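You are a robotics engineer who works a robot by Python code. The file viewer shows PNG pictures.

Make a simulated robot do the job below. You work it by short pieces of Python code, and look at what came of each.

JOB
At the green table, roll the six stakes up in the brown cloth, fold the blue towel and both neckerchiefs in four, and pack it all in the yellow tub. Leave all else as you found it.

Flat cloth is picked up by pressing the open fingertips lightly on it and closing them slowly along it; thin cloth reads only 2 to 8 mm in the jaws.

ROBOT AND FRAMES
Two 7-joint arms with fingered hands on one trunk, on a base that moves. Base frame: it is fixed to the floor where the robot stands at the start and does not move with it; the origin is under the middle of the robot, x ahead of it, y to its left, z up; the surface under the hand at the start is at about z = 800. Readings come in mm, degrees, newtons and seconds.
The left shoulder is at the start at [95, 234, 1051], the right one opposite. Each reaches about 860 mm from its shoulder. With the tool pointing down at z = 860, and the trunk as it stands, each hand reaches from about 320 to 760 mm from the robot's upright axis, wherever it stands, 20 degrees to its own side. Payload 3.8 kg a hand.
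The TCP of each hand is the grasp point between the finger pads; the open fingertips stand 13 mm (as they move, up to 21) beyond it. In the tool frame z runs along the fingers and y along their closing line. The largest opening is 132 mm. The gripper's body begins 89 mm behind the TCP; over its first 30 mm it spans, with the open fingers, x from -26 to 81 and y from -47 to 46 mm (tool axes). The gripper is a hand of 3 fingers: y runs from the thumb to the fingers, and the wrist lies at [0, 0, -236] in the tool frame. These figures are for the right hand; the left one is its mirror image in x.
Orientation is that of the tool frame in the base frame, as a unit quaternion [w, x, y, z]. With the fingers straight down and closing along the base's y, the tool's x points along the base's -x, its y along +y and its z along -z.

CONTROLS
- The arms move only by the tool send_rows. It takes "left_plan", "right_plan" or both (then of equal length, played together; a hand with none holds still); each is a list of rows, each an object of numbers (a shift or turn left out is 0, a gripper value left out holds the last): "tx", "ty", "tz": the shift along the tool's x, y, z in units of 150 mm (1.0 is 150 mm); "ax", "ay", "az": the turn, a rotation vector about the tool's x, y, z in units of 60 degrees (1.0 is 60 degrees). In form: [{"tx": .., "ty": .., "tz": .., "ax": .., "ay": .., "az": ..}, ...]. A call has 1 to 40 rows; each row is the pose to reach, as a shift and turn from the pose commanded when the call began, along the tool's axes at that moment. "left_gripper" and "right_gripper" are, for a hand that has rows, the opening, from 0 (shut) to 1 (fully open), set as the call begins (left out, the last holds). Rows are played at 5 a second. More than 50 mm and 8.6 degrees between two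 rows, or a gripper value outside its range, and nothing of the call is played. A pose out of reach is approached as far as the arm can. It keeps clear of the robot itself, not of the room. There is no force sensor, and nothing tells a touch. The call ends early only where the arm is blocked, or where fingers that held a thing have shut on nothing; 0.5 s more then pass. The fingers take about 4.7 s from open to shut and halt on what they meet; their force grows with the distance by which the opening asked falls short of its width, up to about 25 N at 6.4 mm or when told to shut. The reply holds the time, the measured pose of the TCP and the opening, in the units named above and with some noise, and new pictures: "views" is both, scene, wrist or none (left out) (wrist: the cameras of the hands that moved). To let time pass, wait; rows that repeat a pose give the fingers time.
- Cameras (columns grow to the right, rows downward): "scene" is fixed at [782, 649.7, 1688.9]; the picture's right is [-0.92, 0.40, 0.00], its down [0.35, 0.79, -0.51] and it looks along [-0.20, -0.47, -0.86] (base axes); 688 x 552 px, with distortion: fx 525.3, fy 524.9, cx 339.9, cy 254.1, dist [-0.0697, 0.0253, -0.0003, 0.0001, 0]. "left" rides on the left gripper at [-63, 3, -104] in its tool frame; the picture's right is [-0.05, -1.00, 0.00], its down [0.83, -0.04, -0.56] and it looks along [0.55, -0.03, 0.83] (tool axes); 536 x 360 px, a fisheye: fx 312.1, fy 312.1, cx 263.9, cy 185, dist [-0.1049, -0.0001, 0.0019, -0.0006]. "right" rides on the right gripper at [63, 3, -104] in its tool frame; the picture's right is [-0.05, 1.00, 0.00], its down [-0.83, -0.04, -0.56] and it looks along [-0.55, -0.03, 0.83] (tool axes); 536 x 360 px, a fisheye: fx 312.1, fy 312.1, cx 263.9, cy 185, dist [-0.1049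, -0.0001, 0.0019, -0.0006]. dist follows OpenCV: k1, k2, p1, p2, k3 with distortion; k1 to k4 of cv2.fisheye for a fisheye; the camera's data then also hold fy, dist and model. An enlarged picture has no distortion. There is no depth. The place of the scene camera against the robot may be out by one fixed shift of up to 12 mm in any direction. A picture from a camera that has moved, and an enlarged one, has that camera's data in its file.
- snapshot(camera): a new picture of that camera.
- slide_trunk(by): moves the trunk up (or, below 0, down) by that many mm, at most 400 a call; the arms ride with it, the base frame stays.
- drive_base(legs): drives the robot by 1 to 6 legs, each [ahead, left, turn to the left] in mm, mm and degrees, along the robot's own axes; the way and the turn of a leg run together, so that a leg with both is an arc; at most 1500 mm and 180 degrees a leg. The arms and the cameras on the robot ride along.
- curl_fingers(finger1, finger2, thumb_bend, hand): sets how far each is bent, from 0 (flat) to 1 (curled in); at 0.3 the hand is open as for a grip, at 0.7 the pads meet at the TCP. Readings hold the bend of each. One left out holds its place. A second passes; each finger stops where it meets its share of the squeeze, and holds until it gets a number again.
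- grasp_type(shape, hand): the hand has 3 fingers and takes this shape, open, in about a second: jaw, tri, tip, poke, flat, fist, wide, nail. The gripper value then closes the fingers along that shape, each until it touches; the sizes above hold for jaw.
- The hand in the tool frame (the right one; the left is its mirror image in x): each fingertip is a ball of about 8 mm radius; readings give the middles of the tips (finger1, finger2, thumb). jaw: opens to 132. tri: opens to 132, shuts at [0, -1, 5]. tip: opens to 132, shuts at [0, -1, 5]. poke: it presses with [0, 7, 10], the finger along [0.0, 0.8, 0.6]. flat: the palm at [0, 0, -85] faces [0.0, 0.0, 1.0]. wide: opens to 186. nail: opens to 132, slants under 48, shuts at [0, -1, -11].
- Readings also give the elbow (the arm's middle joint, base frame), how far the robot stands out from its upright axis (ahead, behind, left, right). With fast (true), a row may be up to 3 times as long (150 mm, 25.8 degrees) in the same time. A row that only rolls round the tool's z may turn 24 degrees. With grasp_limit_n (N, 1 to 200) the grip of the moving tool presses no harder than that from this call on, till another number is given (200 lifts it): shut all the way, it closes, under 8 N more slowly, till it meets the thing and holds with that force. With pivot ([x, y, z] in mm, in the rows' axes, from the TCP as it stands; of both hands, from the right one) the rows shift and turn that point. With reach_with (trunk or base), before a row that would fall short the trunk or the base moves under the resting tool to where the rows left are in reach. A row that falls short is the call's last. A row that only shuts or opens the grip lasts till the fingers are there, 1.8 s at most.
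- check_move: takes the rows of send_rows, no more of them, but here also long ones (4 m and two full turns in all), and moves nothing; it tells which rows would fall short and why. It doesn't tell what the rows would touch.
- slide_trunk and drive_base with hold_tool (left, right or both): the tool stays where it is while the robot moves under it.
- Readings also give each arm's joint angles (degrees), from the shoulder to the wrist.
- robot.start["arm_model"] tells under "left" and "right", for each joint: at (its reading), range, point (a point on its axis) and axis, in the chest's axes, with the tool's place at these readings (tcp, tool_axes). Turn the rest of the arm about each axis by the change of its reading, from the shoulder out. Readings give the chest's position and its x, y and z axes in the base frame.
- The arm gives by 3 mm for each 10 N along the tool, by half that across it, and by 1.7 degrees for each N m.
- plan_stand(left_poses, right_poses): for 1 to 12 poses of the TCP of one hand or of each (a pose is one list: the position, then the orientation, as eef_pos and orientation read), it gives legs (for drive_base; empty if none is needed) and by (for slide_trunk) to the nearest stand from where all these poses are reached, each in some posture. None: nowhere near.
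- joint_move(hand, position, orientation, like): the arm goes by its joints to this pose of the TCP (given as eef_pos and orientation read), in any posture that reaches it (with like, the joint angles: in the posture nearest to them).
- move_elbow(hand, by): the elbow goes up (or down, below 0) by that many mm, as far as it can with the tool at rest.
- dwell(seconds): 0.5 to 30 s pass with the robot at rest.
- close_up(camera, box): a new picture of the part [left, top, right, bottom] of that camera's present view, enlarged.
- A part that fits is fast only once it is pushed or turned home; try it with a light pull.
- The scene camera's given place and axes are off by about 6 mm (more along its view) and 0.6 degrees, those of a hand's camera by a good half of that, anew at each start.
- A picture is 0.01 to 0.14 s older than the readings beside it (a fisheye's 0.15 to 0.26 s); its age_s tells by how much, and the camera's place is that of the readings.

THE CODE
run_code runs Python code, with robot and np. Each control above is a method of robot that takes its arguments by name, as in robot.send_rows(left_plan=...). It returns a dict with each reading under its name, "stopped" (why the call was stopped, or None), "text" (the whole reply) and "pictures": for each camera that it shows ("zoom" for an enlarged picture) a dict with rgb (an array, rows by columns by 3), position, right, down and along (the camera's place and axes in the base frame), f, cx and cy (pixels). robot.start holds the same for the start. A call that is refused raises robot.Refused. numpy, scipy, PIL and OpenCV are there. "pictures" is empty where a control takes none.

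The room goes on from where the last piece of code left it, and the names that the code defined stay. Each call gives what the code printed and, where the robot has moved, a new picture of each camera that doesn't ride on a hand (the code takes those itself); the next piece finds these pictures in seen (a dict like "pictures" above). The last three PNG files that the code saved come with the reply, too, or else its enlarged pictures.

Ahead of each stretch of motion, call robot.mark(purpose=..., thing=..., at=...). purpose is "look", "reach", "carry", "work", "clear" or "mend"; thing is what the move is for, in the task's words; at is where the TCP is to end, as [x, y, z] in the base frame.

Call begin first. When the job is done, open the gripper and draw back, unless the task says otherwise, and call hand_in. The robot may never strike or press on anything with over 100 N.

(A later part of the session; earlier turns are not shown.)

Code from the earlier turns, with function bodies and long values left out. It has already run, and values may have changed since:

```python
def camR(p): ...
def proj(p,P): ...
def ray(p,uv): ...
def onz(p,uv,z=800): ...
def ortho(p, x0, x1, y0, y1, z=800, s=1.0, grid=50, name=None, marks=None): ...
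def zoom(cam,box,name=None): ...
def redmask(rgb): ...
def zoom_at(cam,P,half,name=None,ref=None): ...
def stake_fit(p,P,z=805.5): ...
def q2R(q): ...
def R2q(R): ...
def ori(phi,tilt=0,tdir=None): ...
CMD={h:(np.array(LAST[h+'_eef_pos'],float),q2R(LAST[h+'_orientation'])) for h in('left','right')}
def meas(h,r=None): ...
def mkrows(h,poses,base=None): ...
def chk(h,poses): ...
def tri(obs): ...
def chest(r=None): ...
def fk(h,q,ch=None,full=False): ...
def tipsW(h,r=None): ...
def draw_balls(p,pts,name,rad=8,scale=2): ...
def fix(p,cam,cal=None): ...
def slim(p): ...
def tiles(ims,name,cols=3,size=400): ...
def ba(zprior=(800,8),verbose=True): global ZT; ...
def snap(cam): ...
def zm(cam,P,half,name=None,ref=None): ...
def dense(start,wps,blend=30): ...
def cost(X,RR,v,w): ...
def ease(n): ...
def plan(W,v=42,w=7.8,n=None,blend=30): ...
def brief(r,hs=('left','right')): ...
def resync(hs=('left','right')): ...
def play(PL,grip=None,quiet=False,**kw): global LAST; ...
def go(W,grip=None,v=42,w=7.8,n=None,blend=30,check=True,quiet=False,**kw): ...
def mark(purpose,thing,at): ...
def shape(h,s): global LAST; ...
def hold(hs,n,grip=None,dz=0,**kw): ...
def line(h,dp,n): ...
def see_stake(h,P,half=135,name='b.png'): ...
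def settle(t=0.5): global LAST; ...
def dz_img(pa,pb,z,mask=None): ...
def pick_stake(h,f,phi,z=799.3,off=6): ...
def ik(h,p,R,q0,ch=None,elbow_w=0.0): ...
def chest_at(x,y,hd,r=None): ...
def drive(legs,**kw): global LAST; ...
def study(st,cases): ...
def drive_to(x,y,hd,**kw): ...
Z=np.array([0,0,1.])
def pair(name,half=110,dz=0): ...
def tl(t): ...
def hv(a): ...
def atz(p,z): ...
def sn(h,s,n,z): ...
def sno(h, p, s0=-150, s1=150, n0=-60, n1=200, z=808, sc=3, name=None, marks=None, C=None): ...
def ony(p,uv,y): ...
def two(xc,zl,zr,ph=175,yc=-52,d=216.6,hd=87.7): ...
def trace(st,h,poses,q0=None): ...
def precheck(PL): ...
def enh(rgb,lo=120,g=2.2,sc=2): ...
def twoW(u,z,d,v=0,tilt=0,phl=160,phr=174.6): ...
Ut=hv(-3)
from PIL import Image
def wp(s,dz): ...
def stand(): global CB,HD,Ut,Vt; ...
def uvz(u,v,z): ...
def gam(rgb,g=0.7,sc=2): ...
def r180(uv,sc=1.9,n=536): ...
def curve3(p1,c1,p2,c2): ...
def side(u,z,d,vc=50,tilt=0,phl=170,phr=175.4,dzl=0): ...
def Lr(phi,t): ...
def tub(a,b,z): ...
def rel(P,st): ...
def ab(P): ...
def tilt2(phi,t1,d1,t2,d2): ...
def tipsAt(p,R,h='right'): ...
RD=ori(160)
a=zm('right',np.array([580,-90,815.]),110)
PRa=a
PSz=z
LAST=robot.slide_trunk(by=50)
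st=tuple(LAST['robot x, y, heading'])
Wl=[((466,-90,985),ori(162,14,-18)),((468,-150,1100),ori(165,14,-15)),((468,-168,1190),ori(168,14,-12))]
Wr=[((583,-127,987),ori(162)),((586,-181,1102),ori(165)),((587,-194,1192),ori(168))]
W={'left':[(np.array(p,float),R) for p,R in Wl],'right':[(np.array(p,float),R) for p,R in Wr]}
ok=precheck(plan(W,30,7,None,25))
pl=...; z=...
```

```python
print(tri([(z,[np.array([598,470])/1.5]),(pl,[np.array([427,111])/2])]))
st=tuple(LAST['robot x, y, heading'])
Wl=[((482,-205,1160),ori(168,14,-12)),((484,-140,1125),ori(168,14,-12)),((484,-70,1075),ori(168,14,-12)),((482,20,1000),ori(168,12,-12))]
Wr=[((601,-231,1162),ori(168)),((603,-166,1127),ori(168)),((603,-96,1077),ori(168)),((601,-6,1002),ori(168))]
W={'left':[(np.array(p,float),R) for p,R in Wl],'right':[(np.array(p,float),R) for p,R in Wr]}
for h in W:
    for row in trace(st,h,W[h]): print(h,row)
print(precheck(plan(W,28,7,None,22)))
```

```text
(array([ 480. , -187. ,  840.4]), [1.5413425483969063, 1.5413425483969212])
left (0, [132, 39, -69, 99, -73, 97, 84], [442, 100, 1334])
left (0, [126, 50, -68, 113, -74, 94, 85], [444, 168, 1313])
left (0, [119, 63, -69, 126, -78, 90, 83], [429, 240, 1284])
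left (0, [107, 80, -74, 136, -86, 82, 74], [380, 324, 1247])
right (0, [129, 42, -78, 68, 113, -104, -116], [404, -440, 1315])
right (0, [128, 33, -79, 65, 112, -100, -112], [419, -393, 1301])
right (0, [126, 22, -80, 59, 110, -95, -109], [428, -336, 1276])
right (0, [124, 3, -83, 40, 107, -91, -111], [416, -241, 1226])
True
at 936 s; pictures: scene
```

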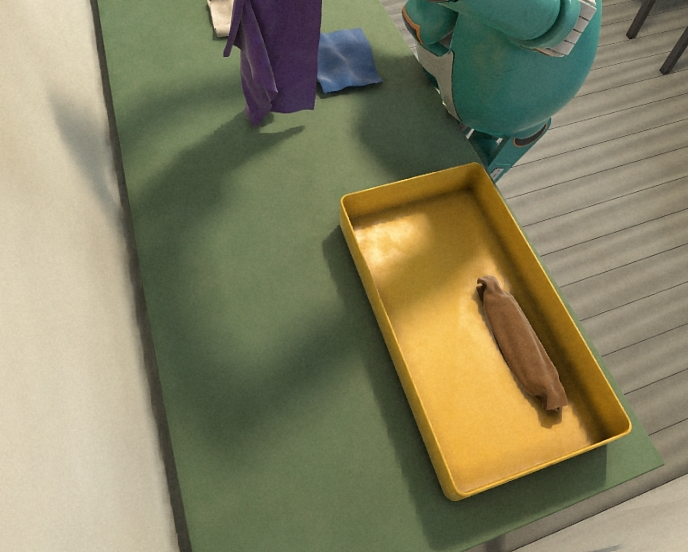

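```python
Wl=[((466,-150,1160),ori(168,14,-12)),((467,-100,1128),ori(168,14,-12)),((468,-40,1080),ori(168,14,-12)),((468,35,1000),ori(168,12,-12))]
Wr=[((585,-176,1162),ori(168)),((586,-126,1130),ori(168)),((587,-66,1082),ori(168)),((587,9,1002),ori(168))]
W={'left':[(np.array(p,float),R) for p,R in Wl],'right':[(np.array(p,float),R) for p,R in Wr]}
mark('work','purple neckerchief',Wr[-1][0])
go(W,v=28,blend=22)
settle(0.6)
z=zm('scene',np.array([520,-80,860.]),90); gam(z['rgb'],0.7,1.5).save('z.png')
pl=snap('left'); pr=snap('right')
W_=Image.new('RGB',(1072,1440)); W_.paste(gam(pl['rgb'],0.7,2),(0,0)); W_.paste(gam(pr['rgb'],0.7,2),(0,720)); W_.save('b.png')
ortho(pr,380,680,-260,40,803,3,20,'o.png')
```

```text
left: pos [ 467.4   34.9 1000.2] err [-0.6 -0.1  0.2] rot_err 0.1 w 0.0 bend [0.71, 0.71, 0.7] tips [[-12.4, 4.8, 5.1], [11.7, 4.7, 4.2], [0.3, -5.2, 4.2]] q [104.1, 83.1, -70.1, 139.7, -84.7, 82.7, 74.0]
right: pos [ 586.9    8.6 1002.5] err [-0.1 -0.4  0.5] rot_err 0.5 w 1.1 bend [0.68, 0.68, 0.7] tips [[11.9, 10.5, 3.7], [-12.4, 11.7, 5.1], [0.6, -0.8, 2.3]] q [124.5, 1.8, -82.1, 40.1, 107.8, -91.0, -108.6]
at 941 s; pictures: scene, z.png, b.png, o.png
```

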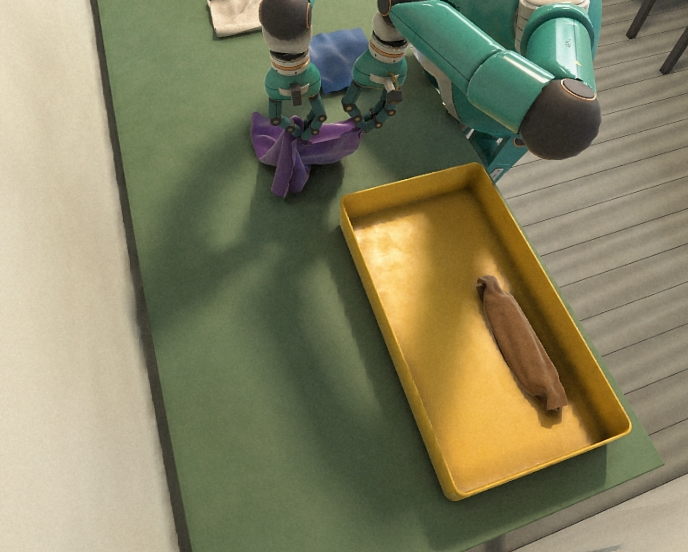

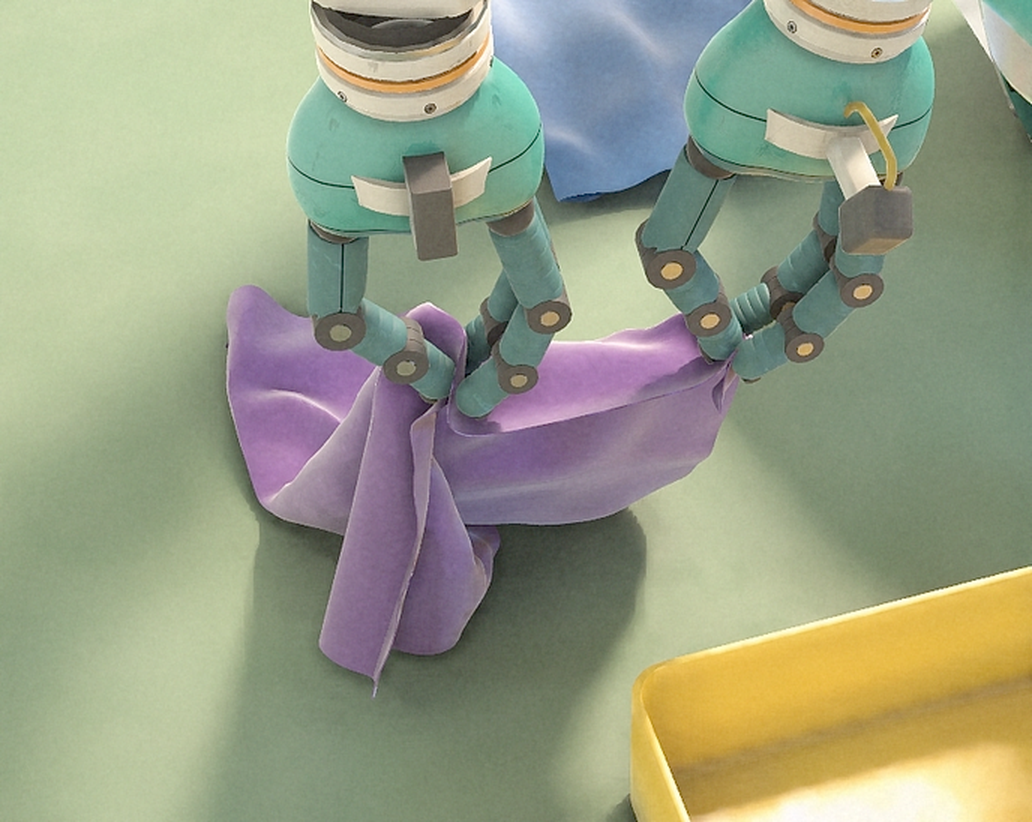

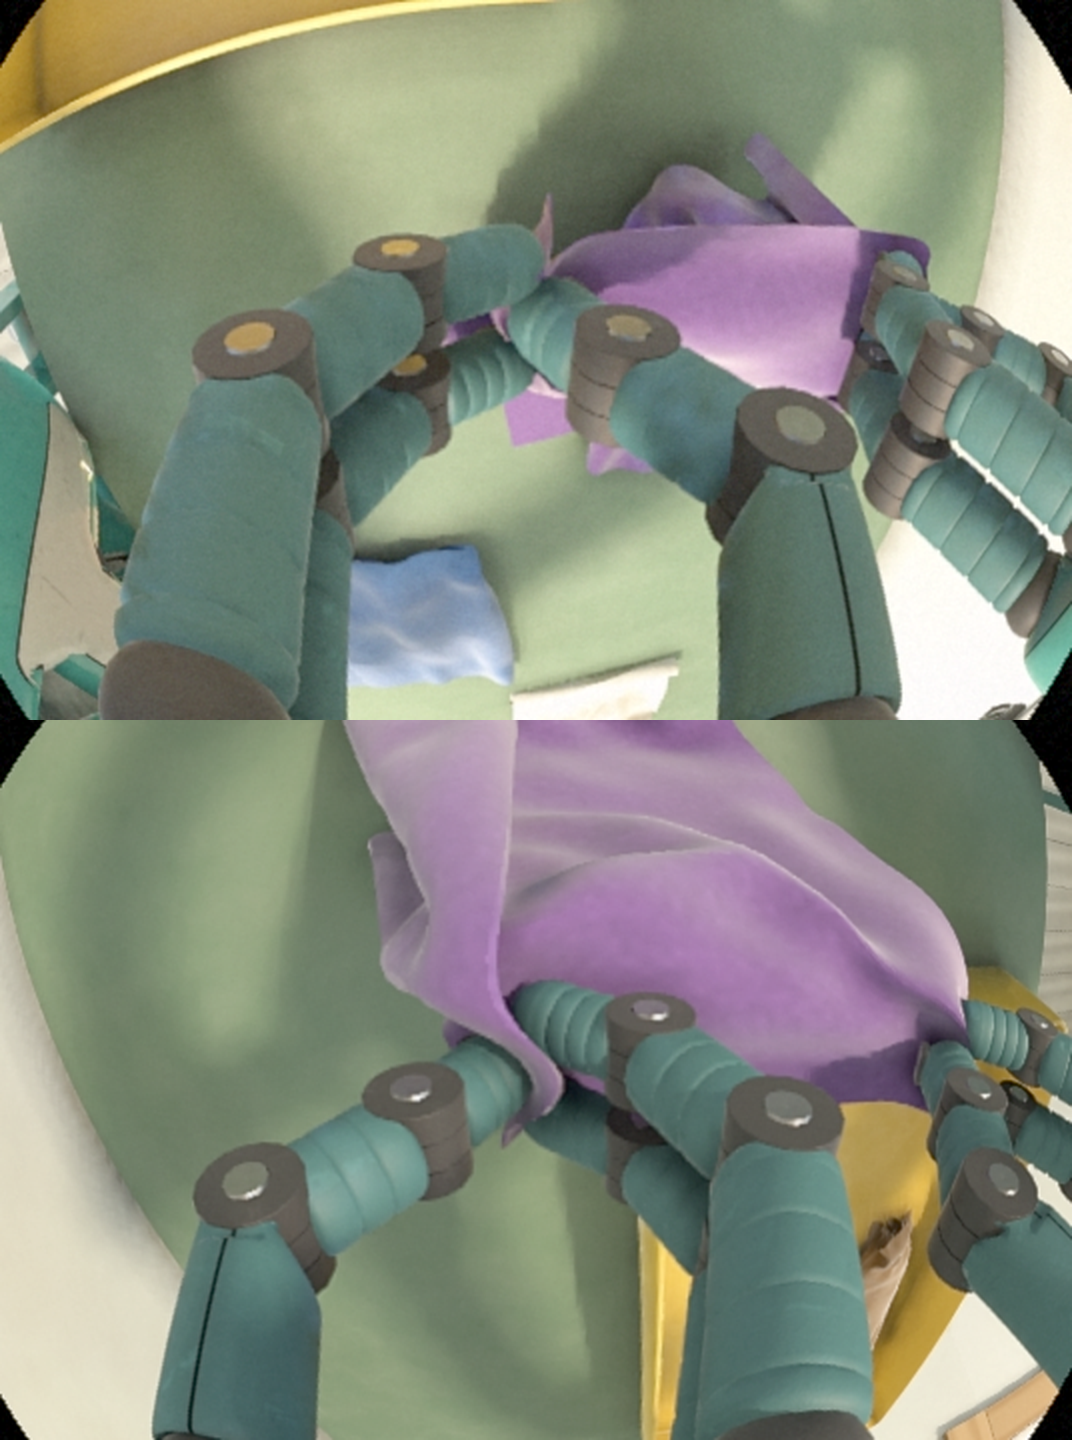

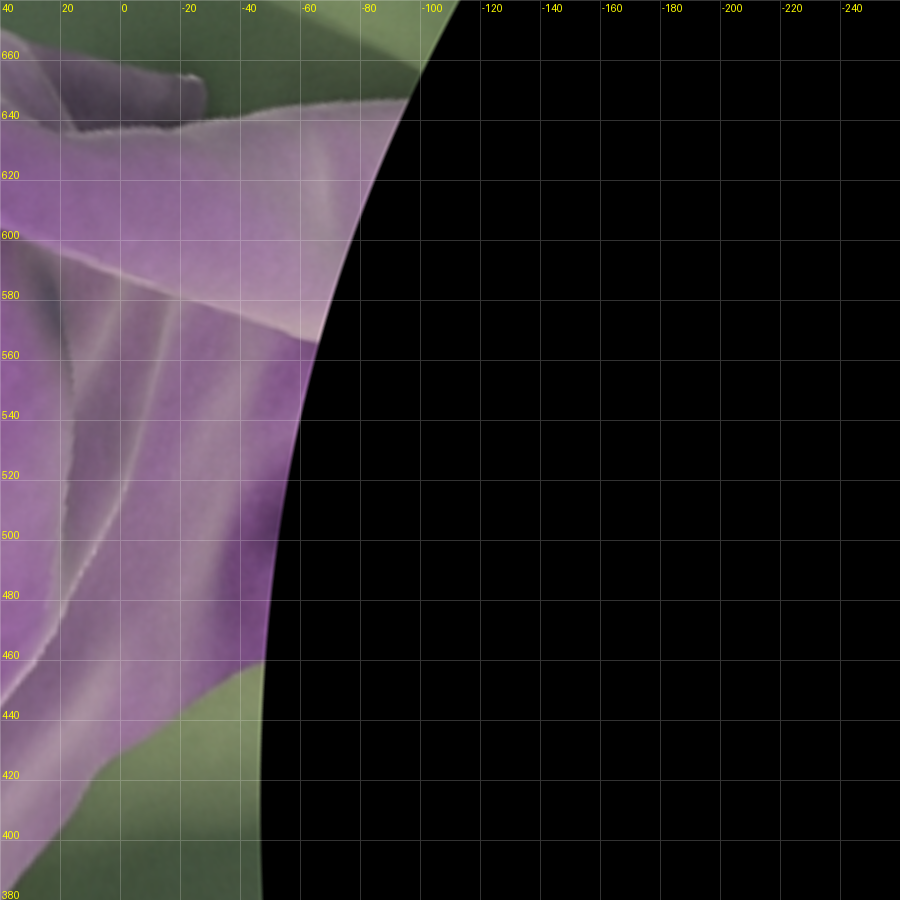

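```python
C=onz(pl,[np.array([512,445])/2,np.array([505,402])/2,np.array([570,433])/2],801); print(C)
c=C[0]; e1=(C[2]-C[0])/np.linalg.norm(C[2]-C[0]); e2=(C[1]-C[0])/np.linalg.norm(C[1]-C[0]); print(np.degrees(np.arctan2(e1[1],e1[0])),np.degrees(np.arctan2(e2[1],e2[0])))
T=c+32*e1+22*e2; print(T)
mark('clear','purple neckerchief',[590,0,1030])
p=CMD['right'][0].copy(); n=5
play({'right':[(p+np.array([3,-3,4.])*(i+1)/n,ori(168)) for i in range(n)]},{'right':35},quiet=True)
phi=np.degrees(np.arctan2(e1[1],e1[0]))+180; RE=ori(phi)
mark('reach','purple neckerchief',atz(T,815))
W={'right':[(np.array([592,-30,1035.]),ori(168)),(np.array([550,-130,985.]),ori(175)),(atz(T+[3,-12,0],900),RE),(atz(T,855),RE)],
   'left':[(np.array([470,60,995.]),ori(172,6,-8))]}
go(W,v=36,blend=22)
settle(0.6)
a=zm('right',atz(T,803),130); PRa=a
ortho(a,T[0]-70,T[0]+80,T[1]-60,T[1]+80,804,6,10,'o.png',marks=tipsW('right'))
pr=snap('right'); gam(pr['rgb']).save('r.png')
```

```text
[[ 468.1 -173.6  801. ]
 [ 469.8 -137.6  801. ]
 [ 507.  -176.3  801. ]]
-4.028737863254472 87.23409868190093
[ 501.1 -153.8  801. ]
right: pos [ 500.7 -154.1  855.9] err [-0.4 -0.3  0.9] rot_err 0.3 w 34.6 bend [0.59, 0.59, 0.59] tips [[11.9, 24.7, 4.6], [-11.5, 26.0, 5.4], [0.5, -27.5, 4.0]] q [107.6, 34.3, -91.6, 101.4, 91.9, -72.1, -91.5]
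left: pos [469.3  59.6 995.5] err [-0.7 -0.4  0.5] rot_err 0.2 w 0.0 bend [0.71, 0.71, 0.7] tips [[-12.4, 4.8, 5.1], [11.7, 4.7, 4.2], [0.3, -5.2, 4.2]] q [102.5, 85.7, -70.7, 135.4, -79.8, 84.2, 70.1]
at 945 s; pictures: scene, o.png, r.png
```

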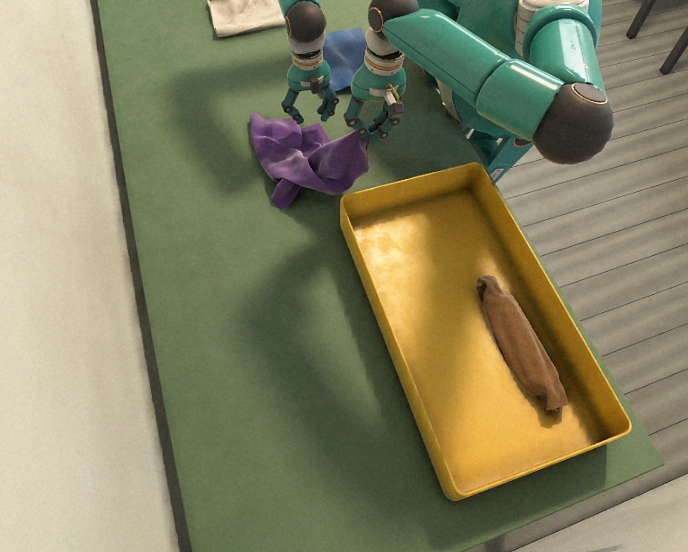

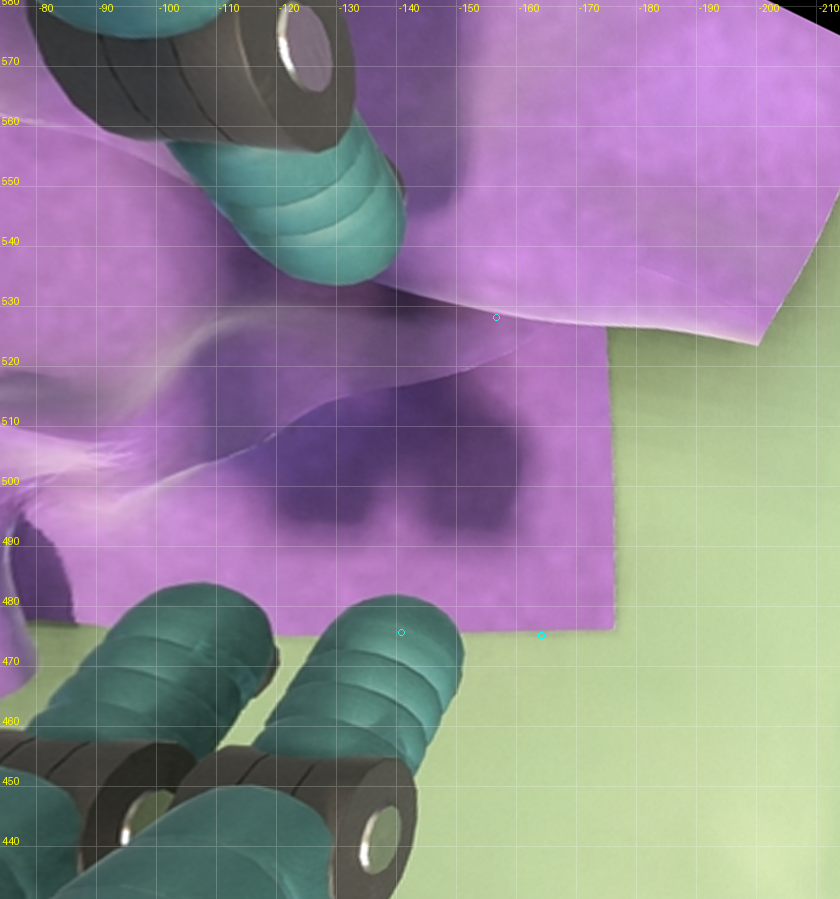

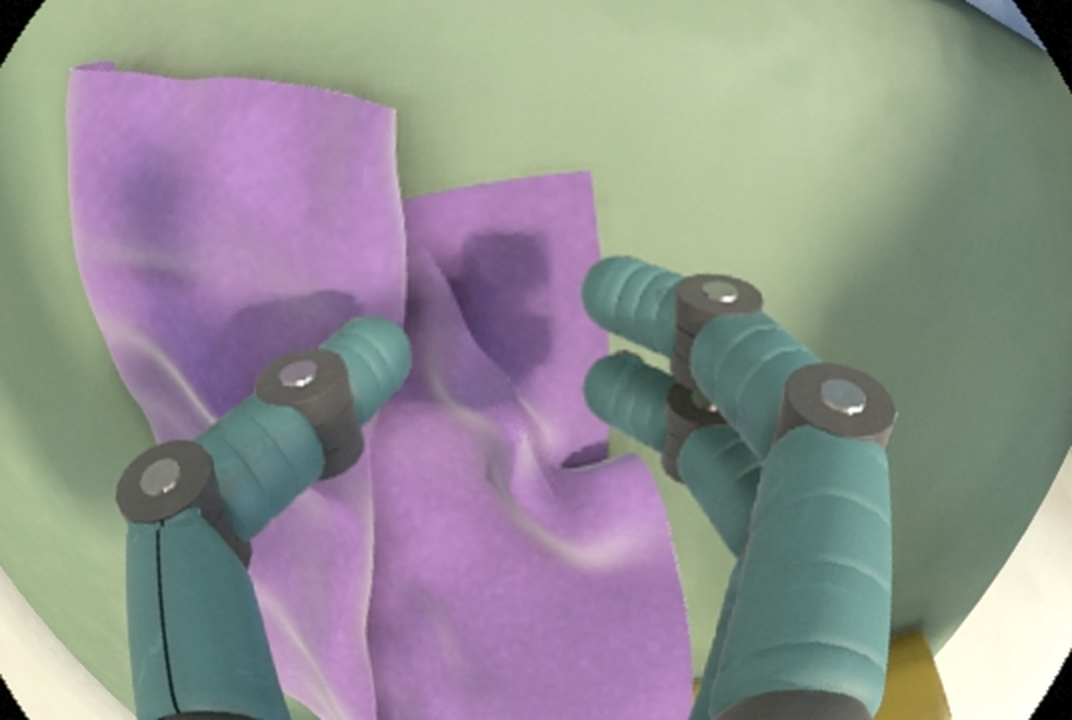

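```python
RE=ori(179)
pR=np.array([502,-155,0.])
play({'right':[(atz(pR+[-2,0,0],846),RE),(atz(pR+[-2,0,0],834),RE),(atz(pR+[-1,0,0],824),RE),(atz(pR,818),RE),(atz(pR,815),RE),(atz(pR,814.5),RE)]},{'right':28})
print(tipsW('right').round(1))
hold(['right'],8,{'right':0})
settle()
a=zm('right',atz(pR,812),100); gam(a['rgb'],0.7,1.7).save('a.png')
```

```text
right: pos [ 502.4 -154.8  817. ] err [0.4 0.2 2.5] rot_err 0.3 w 29.3 bend [0.62, 0.62, 0.61] tips [[11.8, 20.2, 5.1], [-12.0, 22.3, 4.8], [-0.2, -21.7, 4.3]] q [103.8, 32.3, -93.7, 99.2, 87.7, -69.6, -94.4]
[[ 482.  -166.1  811.8]
 [ 480.4 -142.3  812.1]
 [ 524.1 -155.1  812.8]]
right: pos [ 501.8 -154.8  817.7] err [-0.2  0.2  3.2] rot_err 0.4 w 0.0 bend [0.73, 0.71, 0.71] tips [[11.7, -0.8, 3.8], [-11.6, 4.9, 6.7], [0.2, -6.2, 3.1]] q [103.9, 32.5, -93.6, 99.4, 87.7, -69.6, -94.3]
at 951 s; pictures: scene, a.png
```

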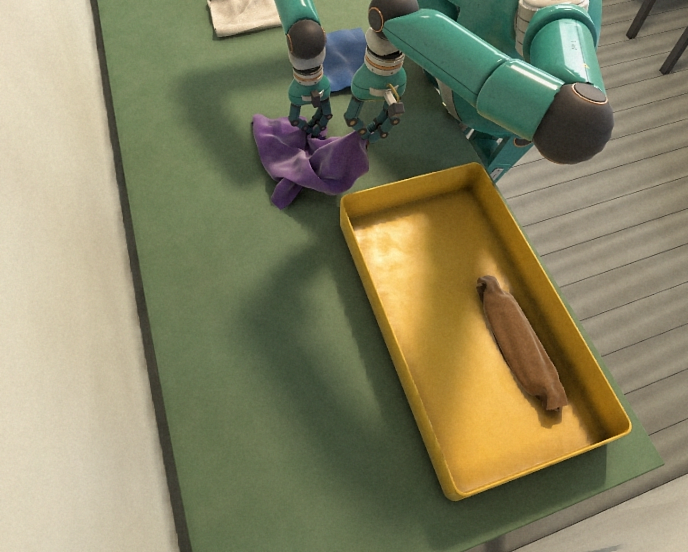

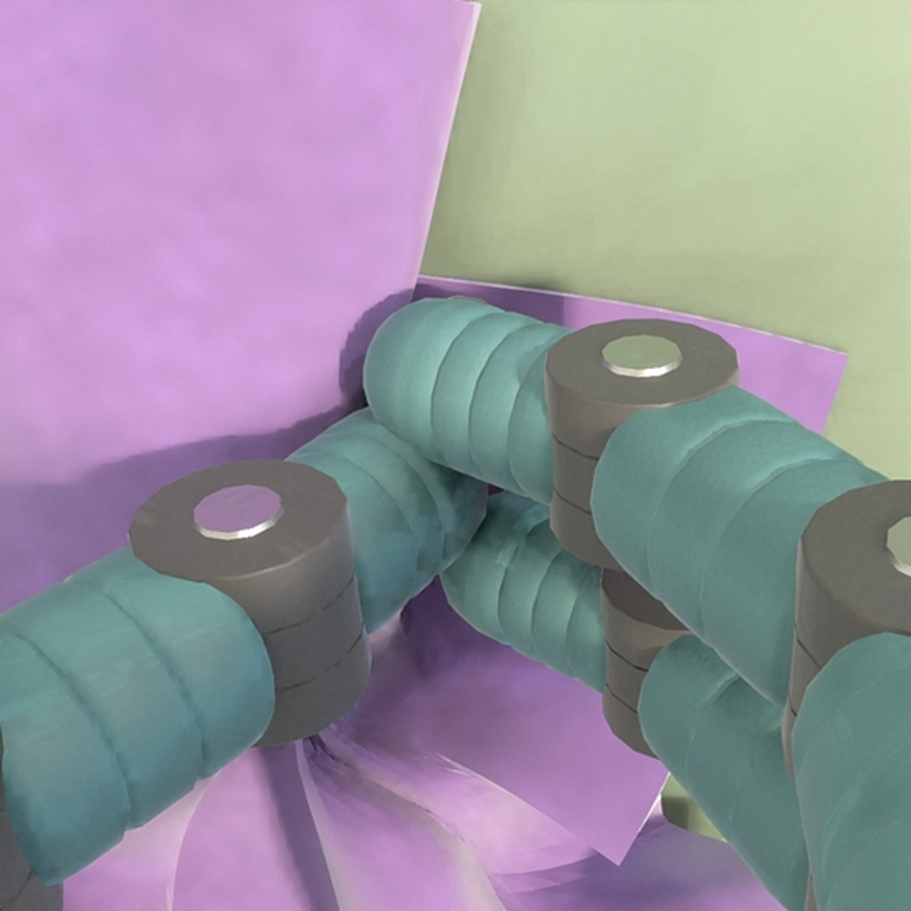

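```python
mark('mend','purple neckerchief',[490,-155,850])
RE2=ori(179,2,-1)
play({'right':[(atz(pR,813.5),RE2)]*11},{'right':64})
go({'right':[(np.array([498,-156,835.]),RE),(np.array([488,-155,852.]),RE)]},v=14,blend=6)
settle()
a=zm('right',np.array([480,-155,803.]),150); PRa=a
ortho(a,410,570,-215,-70,804,5.5,10,'o.png',marks=tipsW('right'))
pr=snap('right'); gam(pr['rgb']).save('r.png')
```

```text
right: pos [ 501.9 -154.7  817.9] err [-0.1  0.3  4.4] rot_err 0.6 w 65.3 bend [0.49, 0.5, 0.51] tips [[11.7, 42.5, 4.8], [-12.0, 41.1, 4.6], [-0.5, -41.0, 4.3]] q [104.1, 32.6, -94.0, 100.6, 86.1, -69.3, -92.8]
right: pos [ 487.6 -155.2  853.4] err [-0.4 -0.2  1.4] rot_err 0.2 w 64.6 bend [0.5, 0.5, 0.51] tips [[12.2, 41.8, 5.9], [-12.1, 41.1, 5.9], [-0.5, -41.0, 4.3]] q [107.5, 34.7, -92.2, 104.1, 91.2, -71.5, -92.4]
at 956 s; pictures: scene, o.png, r.png
```

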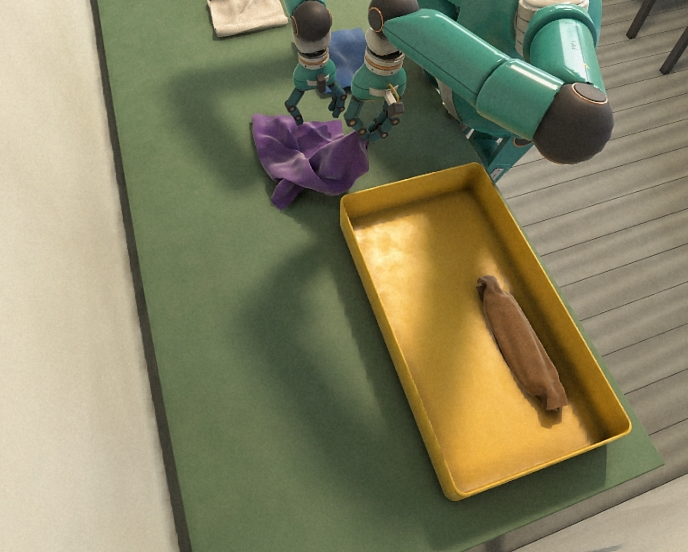

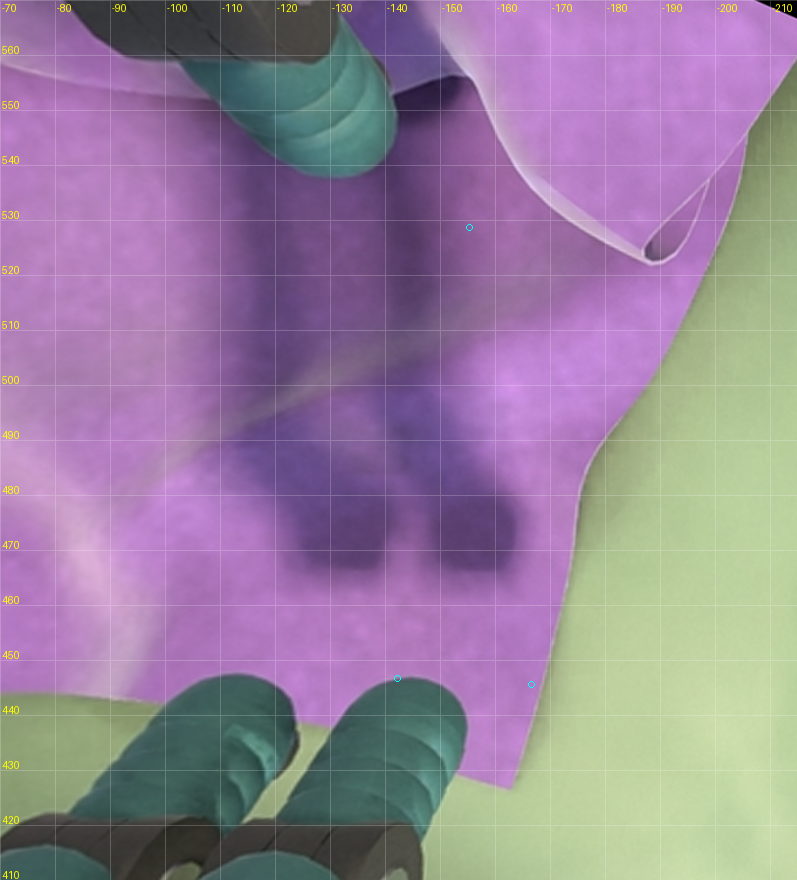

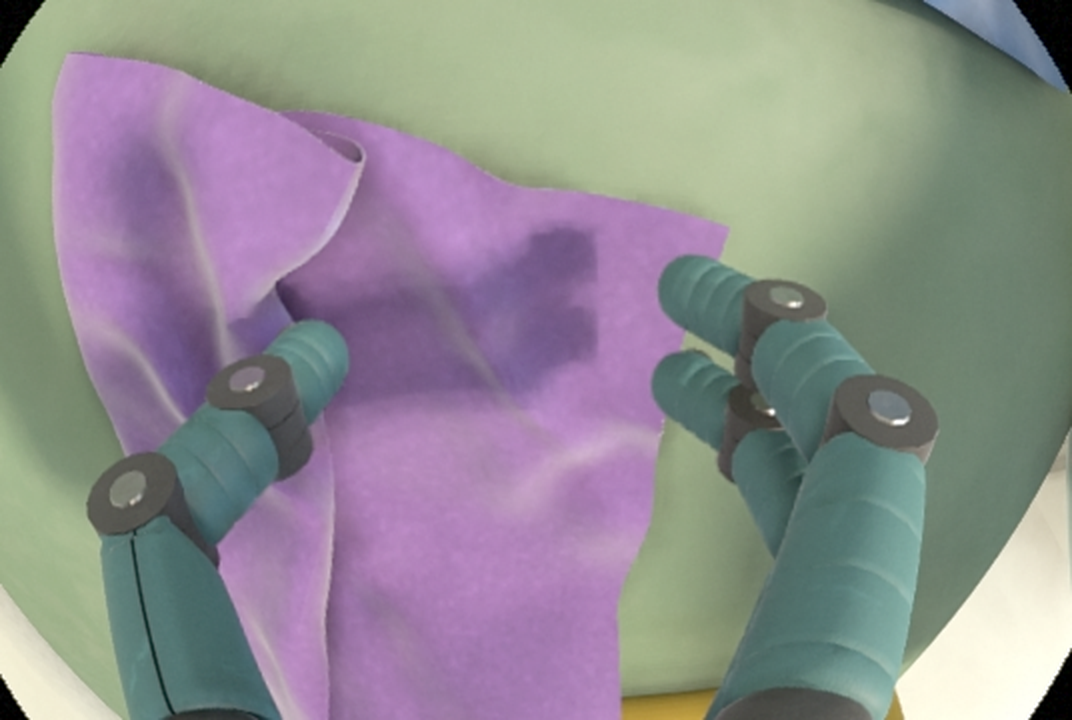

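```python
RE=ori(165)
pR=np.array([465,-150,0.])
mark('reach','purple neckerchief',atz(pR,814.5))
go({'right':[(atz(pR+[2,0,0],842),RE),(atz(pR,814.5),RE)]},grip={'right':35},v=12,blend=10)
hold(['right'],9,{'right':0})
settle()
a=zm('right',atz(pR,812),100); gam(a['rgb'],0.7,1.7).save('a.png')
```

```text
right: pos [ 464.9 -150.   816.7] err [-0.1  0.   2.2] rot_err 0.4 w 33.7 bend [0.59, 0.59, 0.6] tips [[11.9, 25.2, 5.1], [-12.4, 25.2, 5.4], [-0.3, -25.5, 4.1]] q [104.2, 32.4, -94.4, 106.3, 85.7, -69.3, -73.2]
right: pos [ 465.  -149.7  817.9] err [0.  0.3 3.4] rot_err 0.3 w 0.0 bend [0.71, 0.73, 0.7] tips [[12.0, 5.4, 6.2], [-11.8, 0.1, 3.9], [0.0, -8.5, 5.4]] q [104.3, 32.5, -94.3, 106.4, 85.7, -69.3, -73.1]
at 961 s; pictures: scene, a.png
```

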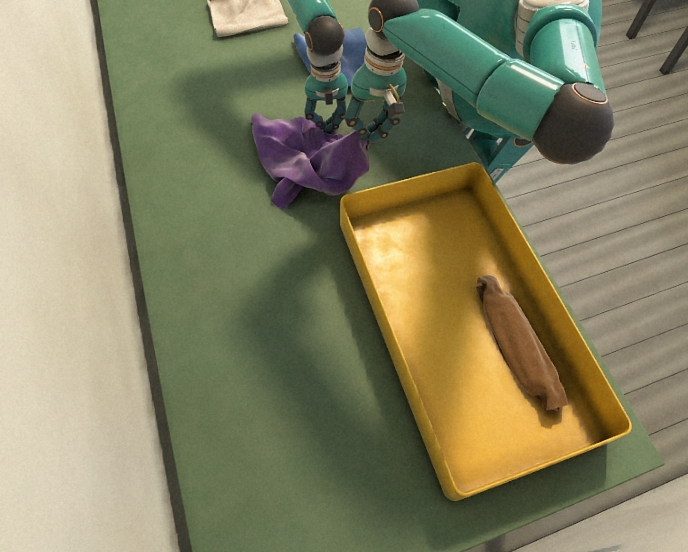

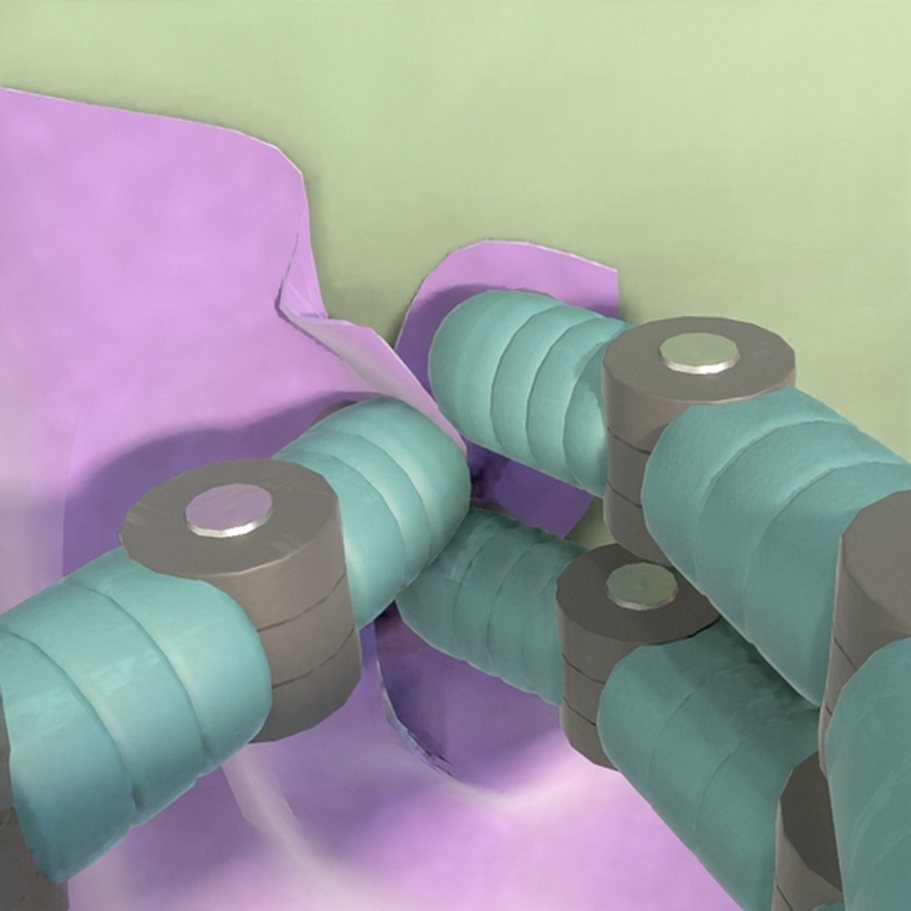

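```python
stand()
E=side(385,1215,322,vc=12,phl=175.4,phr=175.4)
print(E['left'][0],E['right'][0])
W={'left':[(np.array([472,58,1030.]),ori(173,4,-8)),(np.array([478,35,1110.]),ori(174)),E['left']],
   'right':[(np.array([464,-153,860.]),RE),(np.array([460,-215,1010.]),ori(170)),E['right']]}
PL=plan(W,28,7.8,None,25)
print([int(np.linalg.norm(a[0]-b[0])) for a,b in zip(PL['left'],PL['right'])])
mark('work','purple neckerchief',E['right'][0])
go(W,v=28,blend=25)
settle(1.2)
z=zm('scene',np.array([480,-150,980.]),170); gam(z['rgb'],0.7,1.5).save('z.png')
pl=snap('left'); pr=snap('right')
W_=Image.new('RGB',(1072,1440)); W_.paste(gam(pl['rgb'],0.7,2),(0,0)); W_.paste(gam(pr['rgb'],0.7,2),(0,720)); W_.save('b.png')
```

```text
[ 485.4   11.3 1215. ] [ 462.6 -309.9 1218. ]
[273, 268, 264, 264, 264, 265, 266, 267, 270, 274, 279, 285, 291, 297, 305, 312, 318, 322]
left: pos [ 485.1   11.2 1215.8] err [-0.3 -0.1  0.8] rot_err 0.2 w 0.0 bend [0.71, 0.71, 0.7] tips [[-12.4, 4.8, 5.1], [11.7, 4.7, 4.2], [0.3, -5.2, 4.2]] q [134.6, 71.5, -74.4, 102.1, -53.4, 108.0, 66.9]
right: pos [ 462.6 -309.6 1220.4] err [-0.   0.3  2.4] rot_err 0.2 w 0.0 bend [0.71, 0.73, 0.7] tips [[12.0, 5.4, 6.2], [-11.8, 0.1, 3.9], [-0.2, -7.0, 4.3]] q [134.6, 66.4, -73.0, 99.1, 126.5, -108.0, -110.3]
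at 968 s; pictures: scene, z.png, b.png
```

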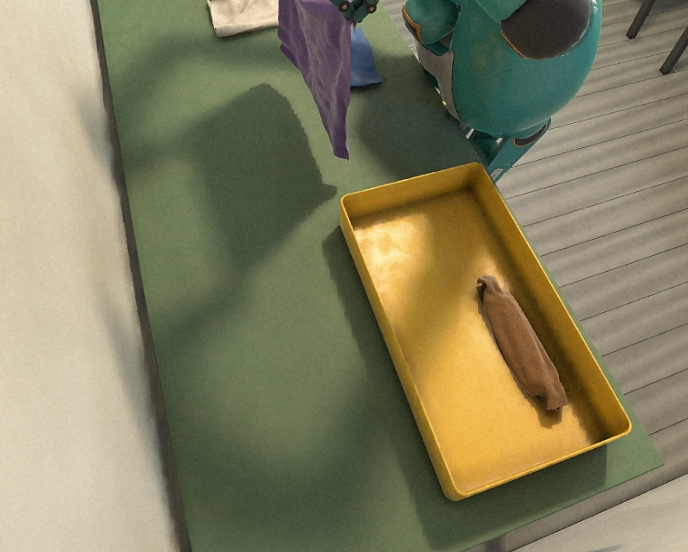

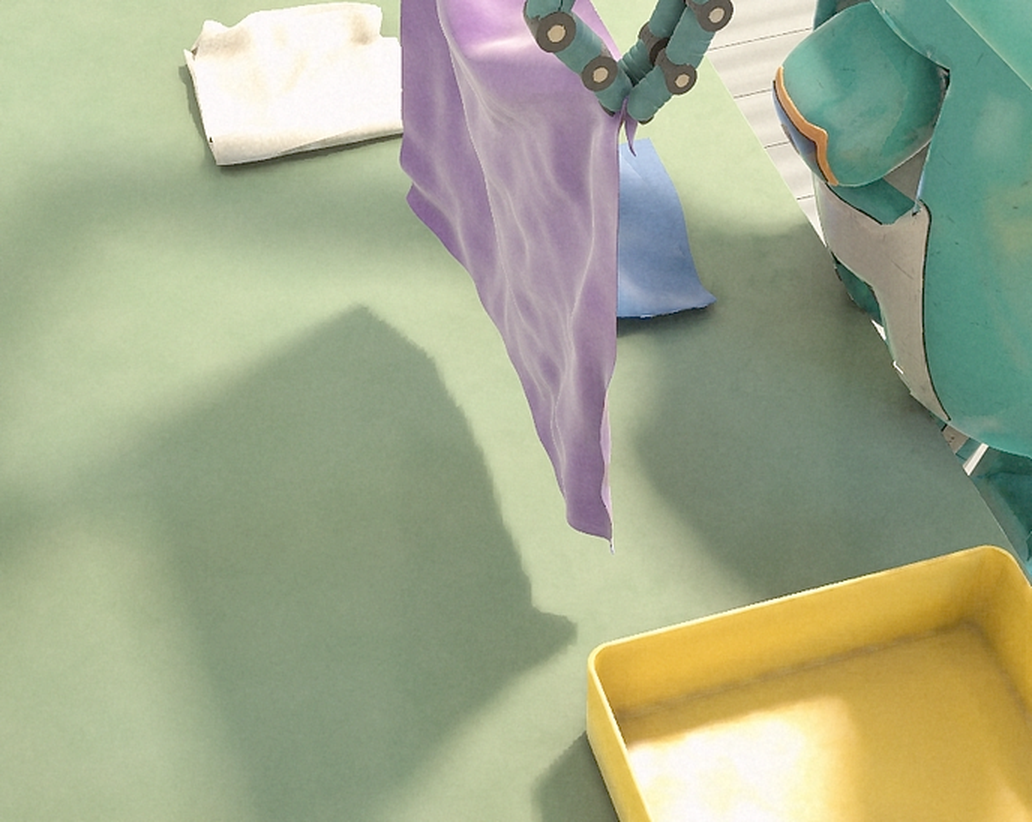

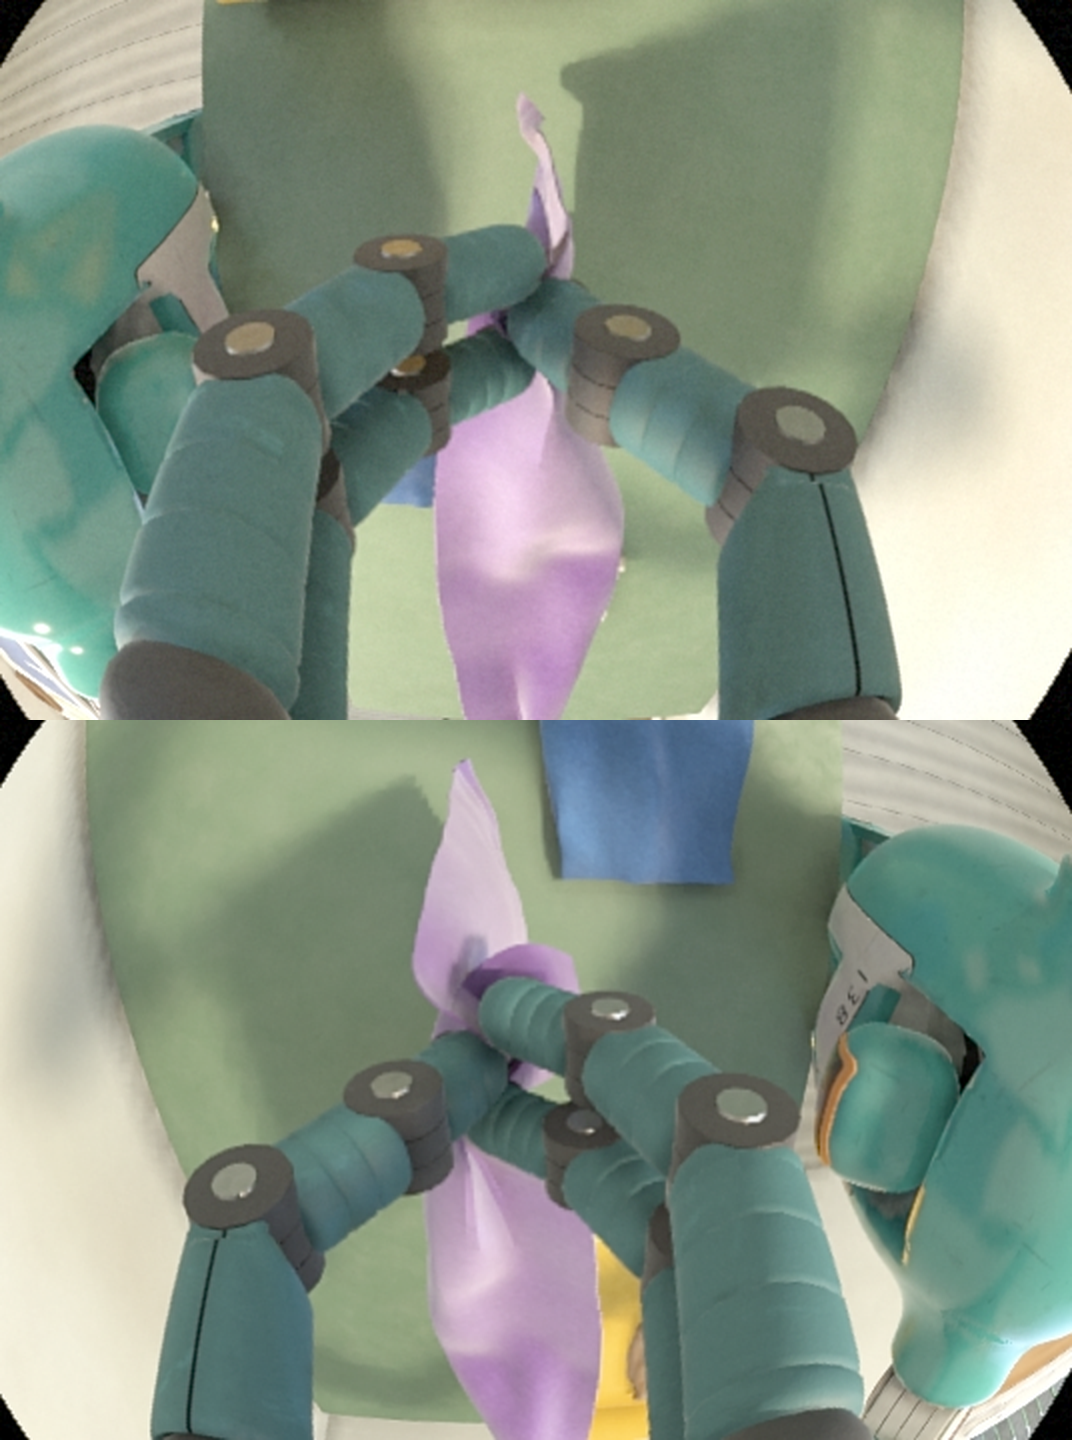

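```python
print(tri([(z,[np.array([613,552])/1.5]),(pl,[np.array([523,95])/2])]))
print(tri([(z,[np.array([408,200])/1.5]),(pr,[np.array([465,40])/2])]))
print(onz(pr,[np.array([563,158])/2,np.array([732,163])/2,np.array([543,2])/2],812))
pair('p.png',100,-5)
```

```text
(array([482.8,   9. , 862.6]), [0.7421428474339978, 0.7421428474341207])
(array([ 491.3, -364.6,  884.9]), [1.9263175405067334, 1.9263175405067143])
[[ 434.7 -247.2  812. ]
 [ 285.6 -232.   812. ]
 [ 433.6 -388.7  812. ]]
at 968 s; pictures: p.png
```

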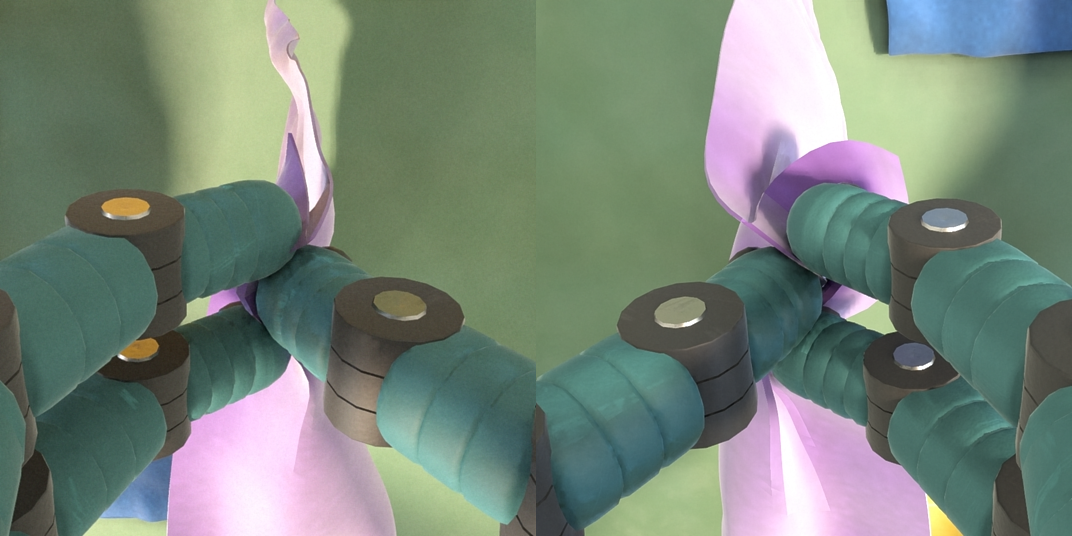

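```python
def sideP(u,z,d,vc,dzr,dur=0):
    S=side(u,z,d,vc=vc,phl=175.4,phr=175.4); p,R=S['right']; S['right']=(p+Z*dzr+Ut*dur,R); return S
seq=[(378,1166,-16,0),(445,1131,-16,0),(515,1076,-14,-2),(598,965,-12,-5)]
P=[sideP(u,zz,330,12,a,b) for u,zz,a,b in seq]
W={h:[p[h] for p in P] for h in ('left','right')}
mark('work','purple neckerchief',P[-1]['right'][0])
go(W,v=28,blend=22)
settle(0.6)
z=zm('scene',np.array([570,-160,830.]),130); gam(z['rgb'],0.7,1.5).save('z.png')
pl=snap('left'); pr=snap('right')
W_=Image.new('RGB',(1072,1440)); W_.paste(gam(pl['rgb'],0.7,2),(0,0)); W_.paste(gam(pr['rgb'],0.7,2),(0,720)); W_.save('b.png')
O=Image.new('RGB',(1100,900)); O.paste(ortho(pl,430,730,-100,80,801,3,20),(0,0)); O.paste(ortho(pr,430,730,-420,-240,804,3,20),(550,0)); O.save('o.png')
```

```text
left: pos [697.3  -1.2 966. ] err [-0.8  0.6  1. ] rot_err 0.2 w 0.0 bend [0.71, 0.71, 0.7] tips [[-12.4, 4.8, 5.1], [11.7, 4.7, 4.2], [0.3, -5.2, 4.2]] q [109.0, 50.9, -85.6, 69.7, -77.3, 85.9, 41.4]
right: pos [ 669.  -330.9  958. ] err [-0.6 -0.3  2. ] rot_err 0.3 w 0.0 bend [0.71, 0.73, 0.7] tips [[12.0, 5.4, 6.2], [-11.8, 0.1, 3.9], [-0.2, -7.0, 4.3]] q [108.7, 47.0, -84.9, 68.4, 101.9, -85.8, -136.0]
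at 972 s; pictures: scene, z.png, b.png, o.png
```

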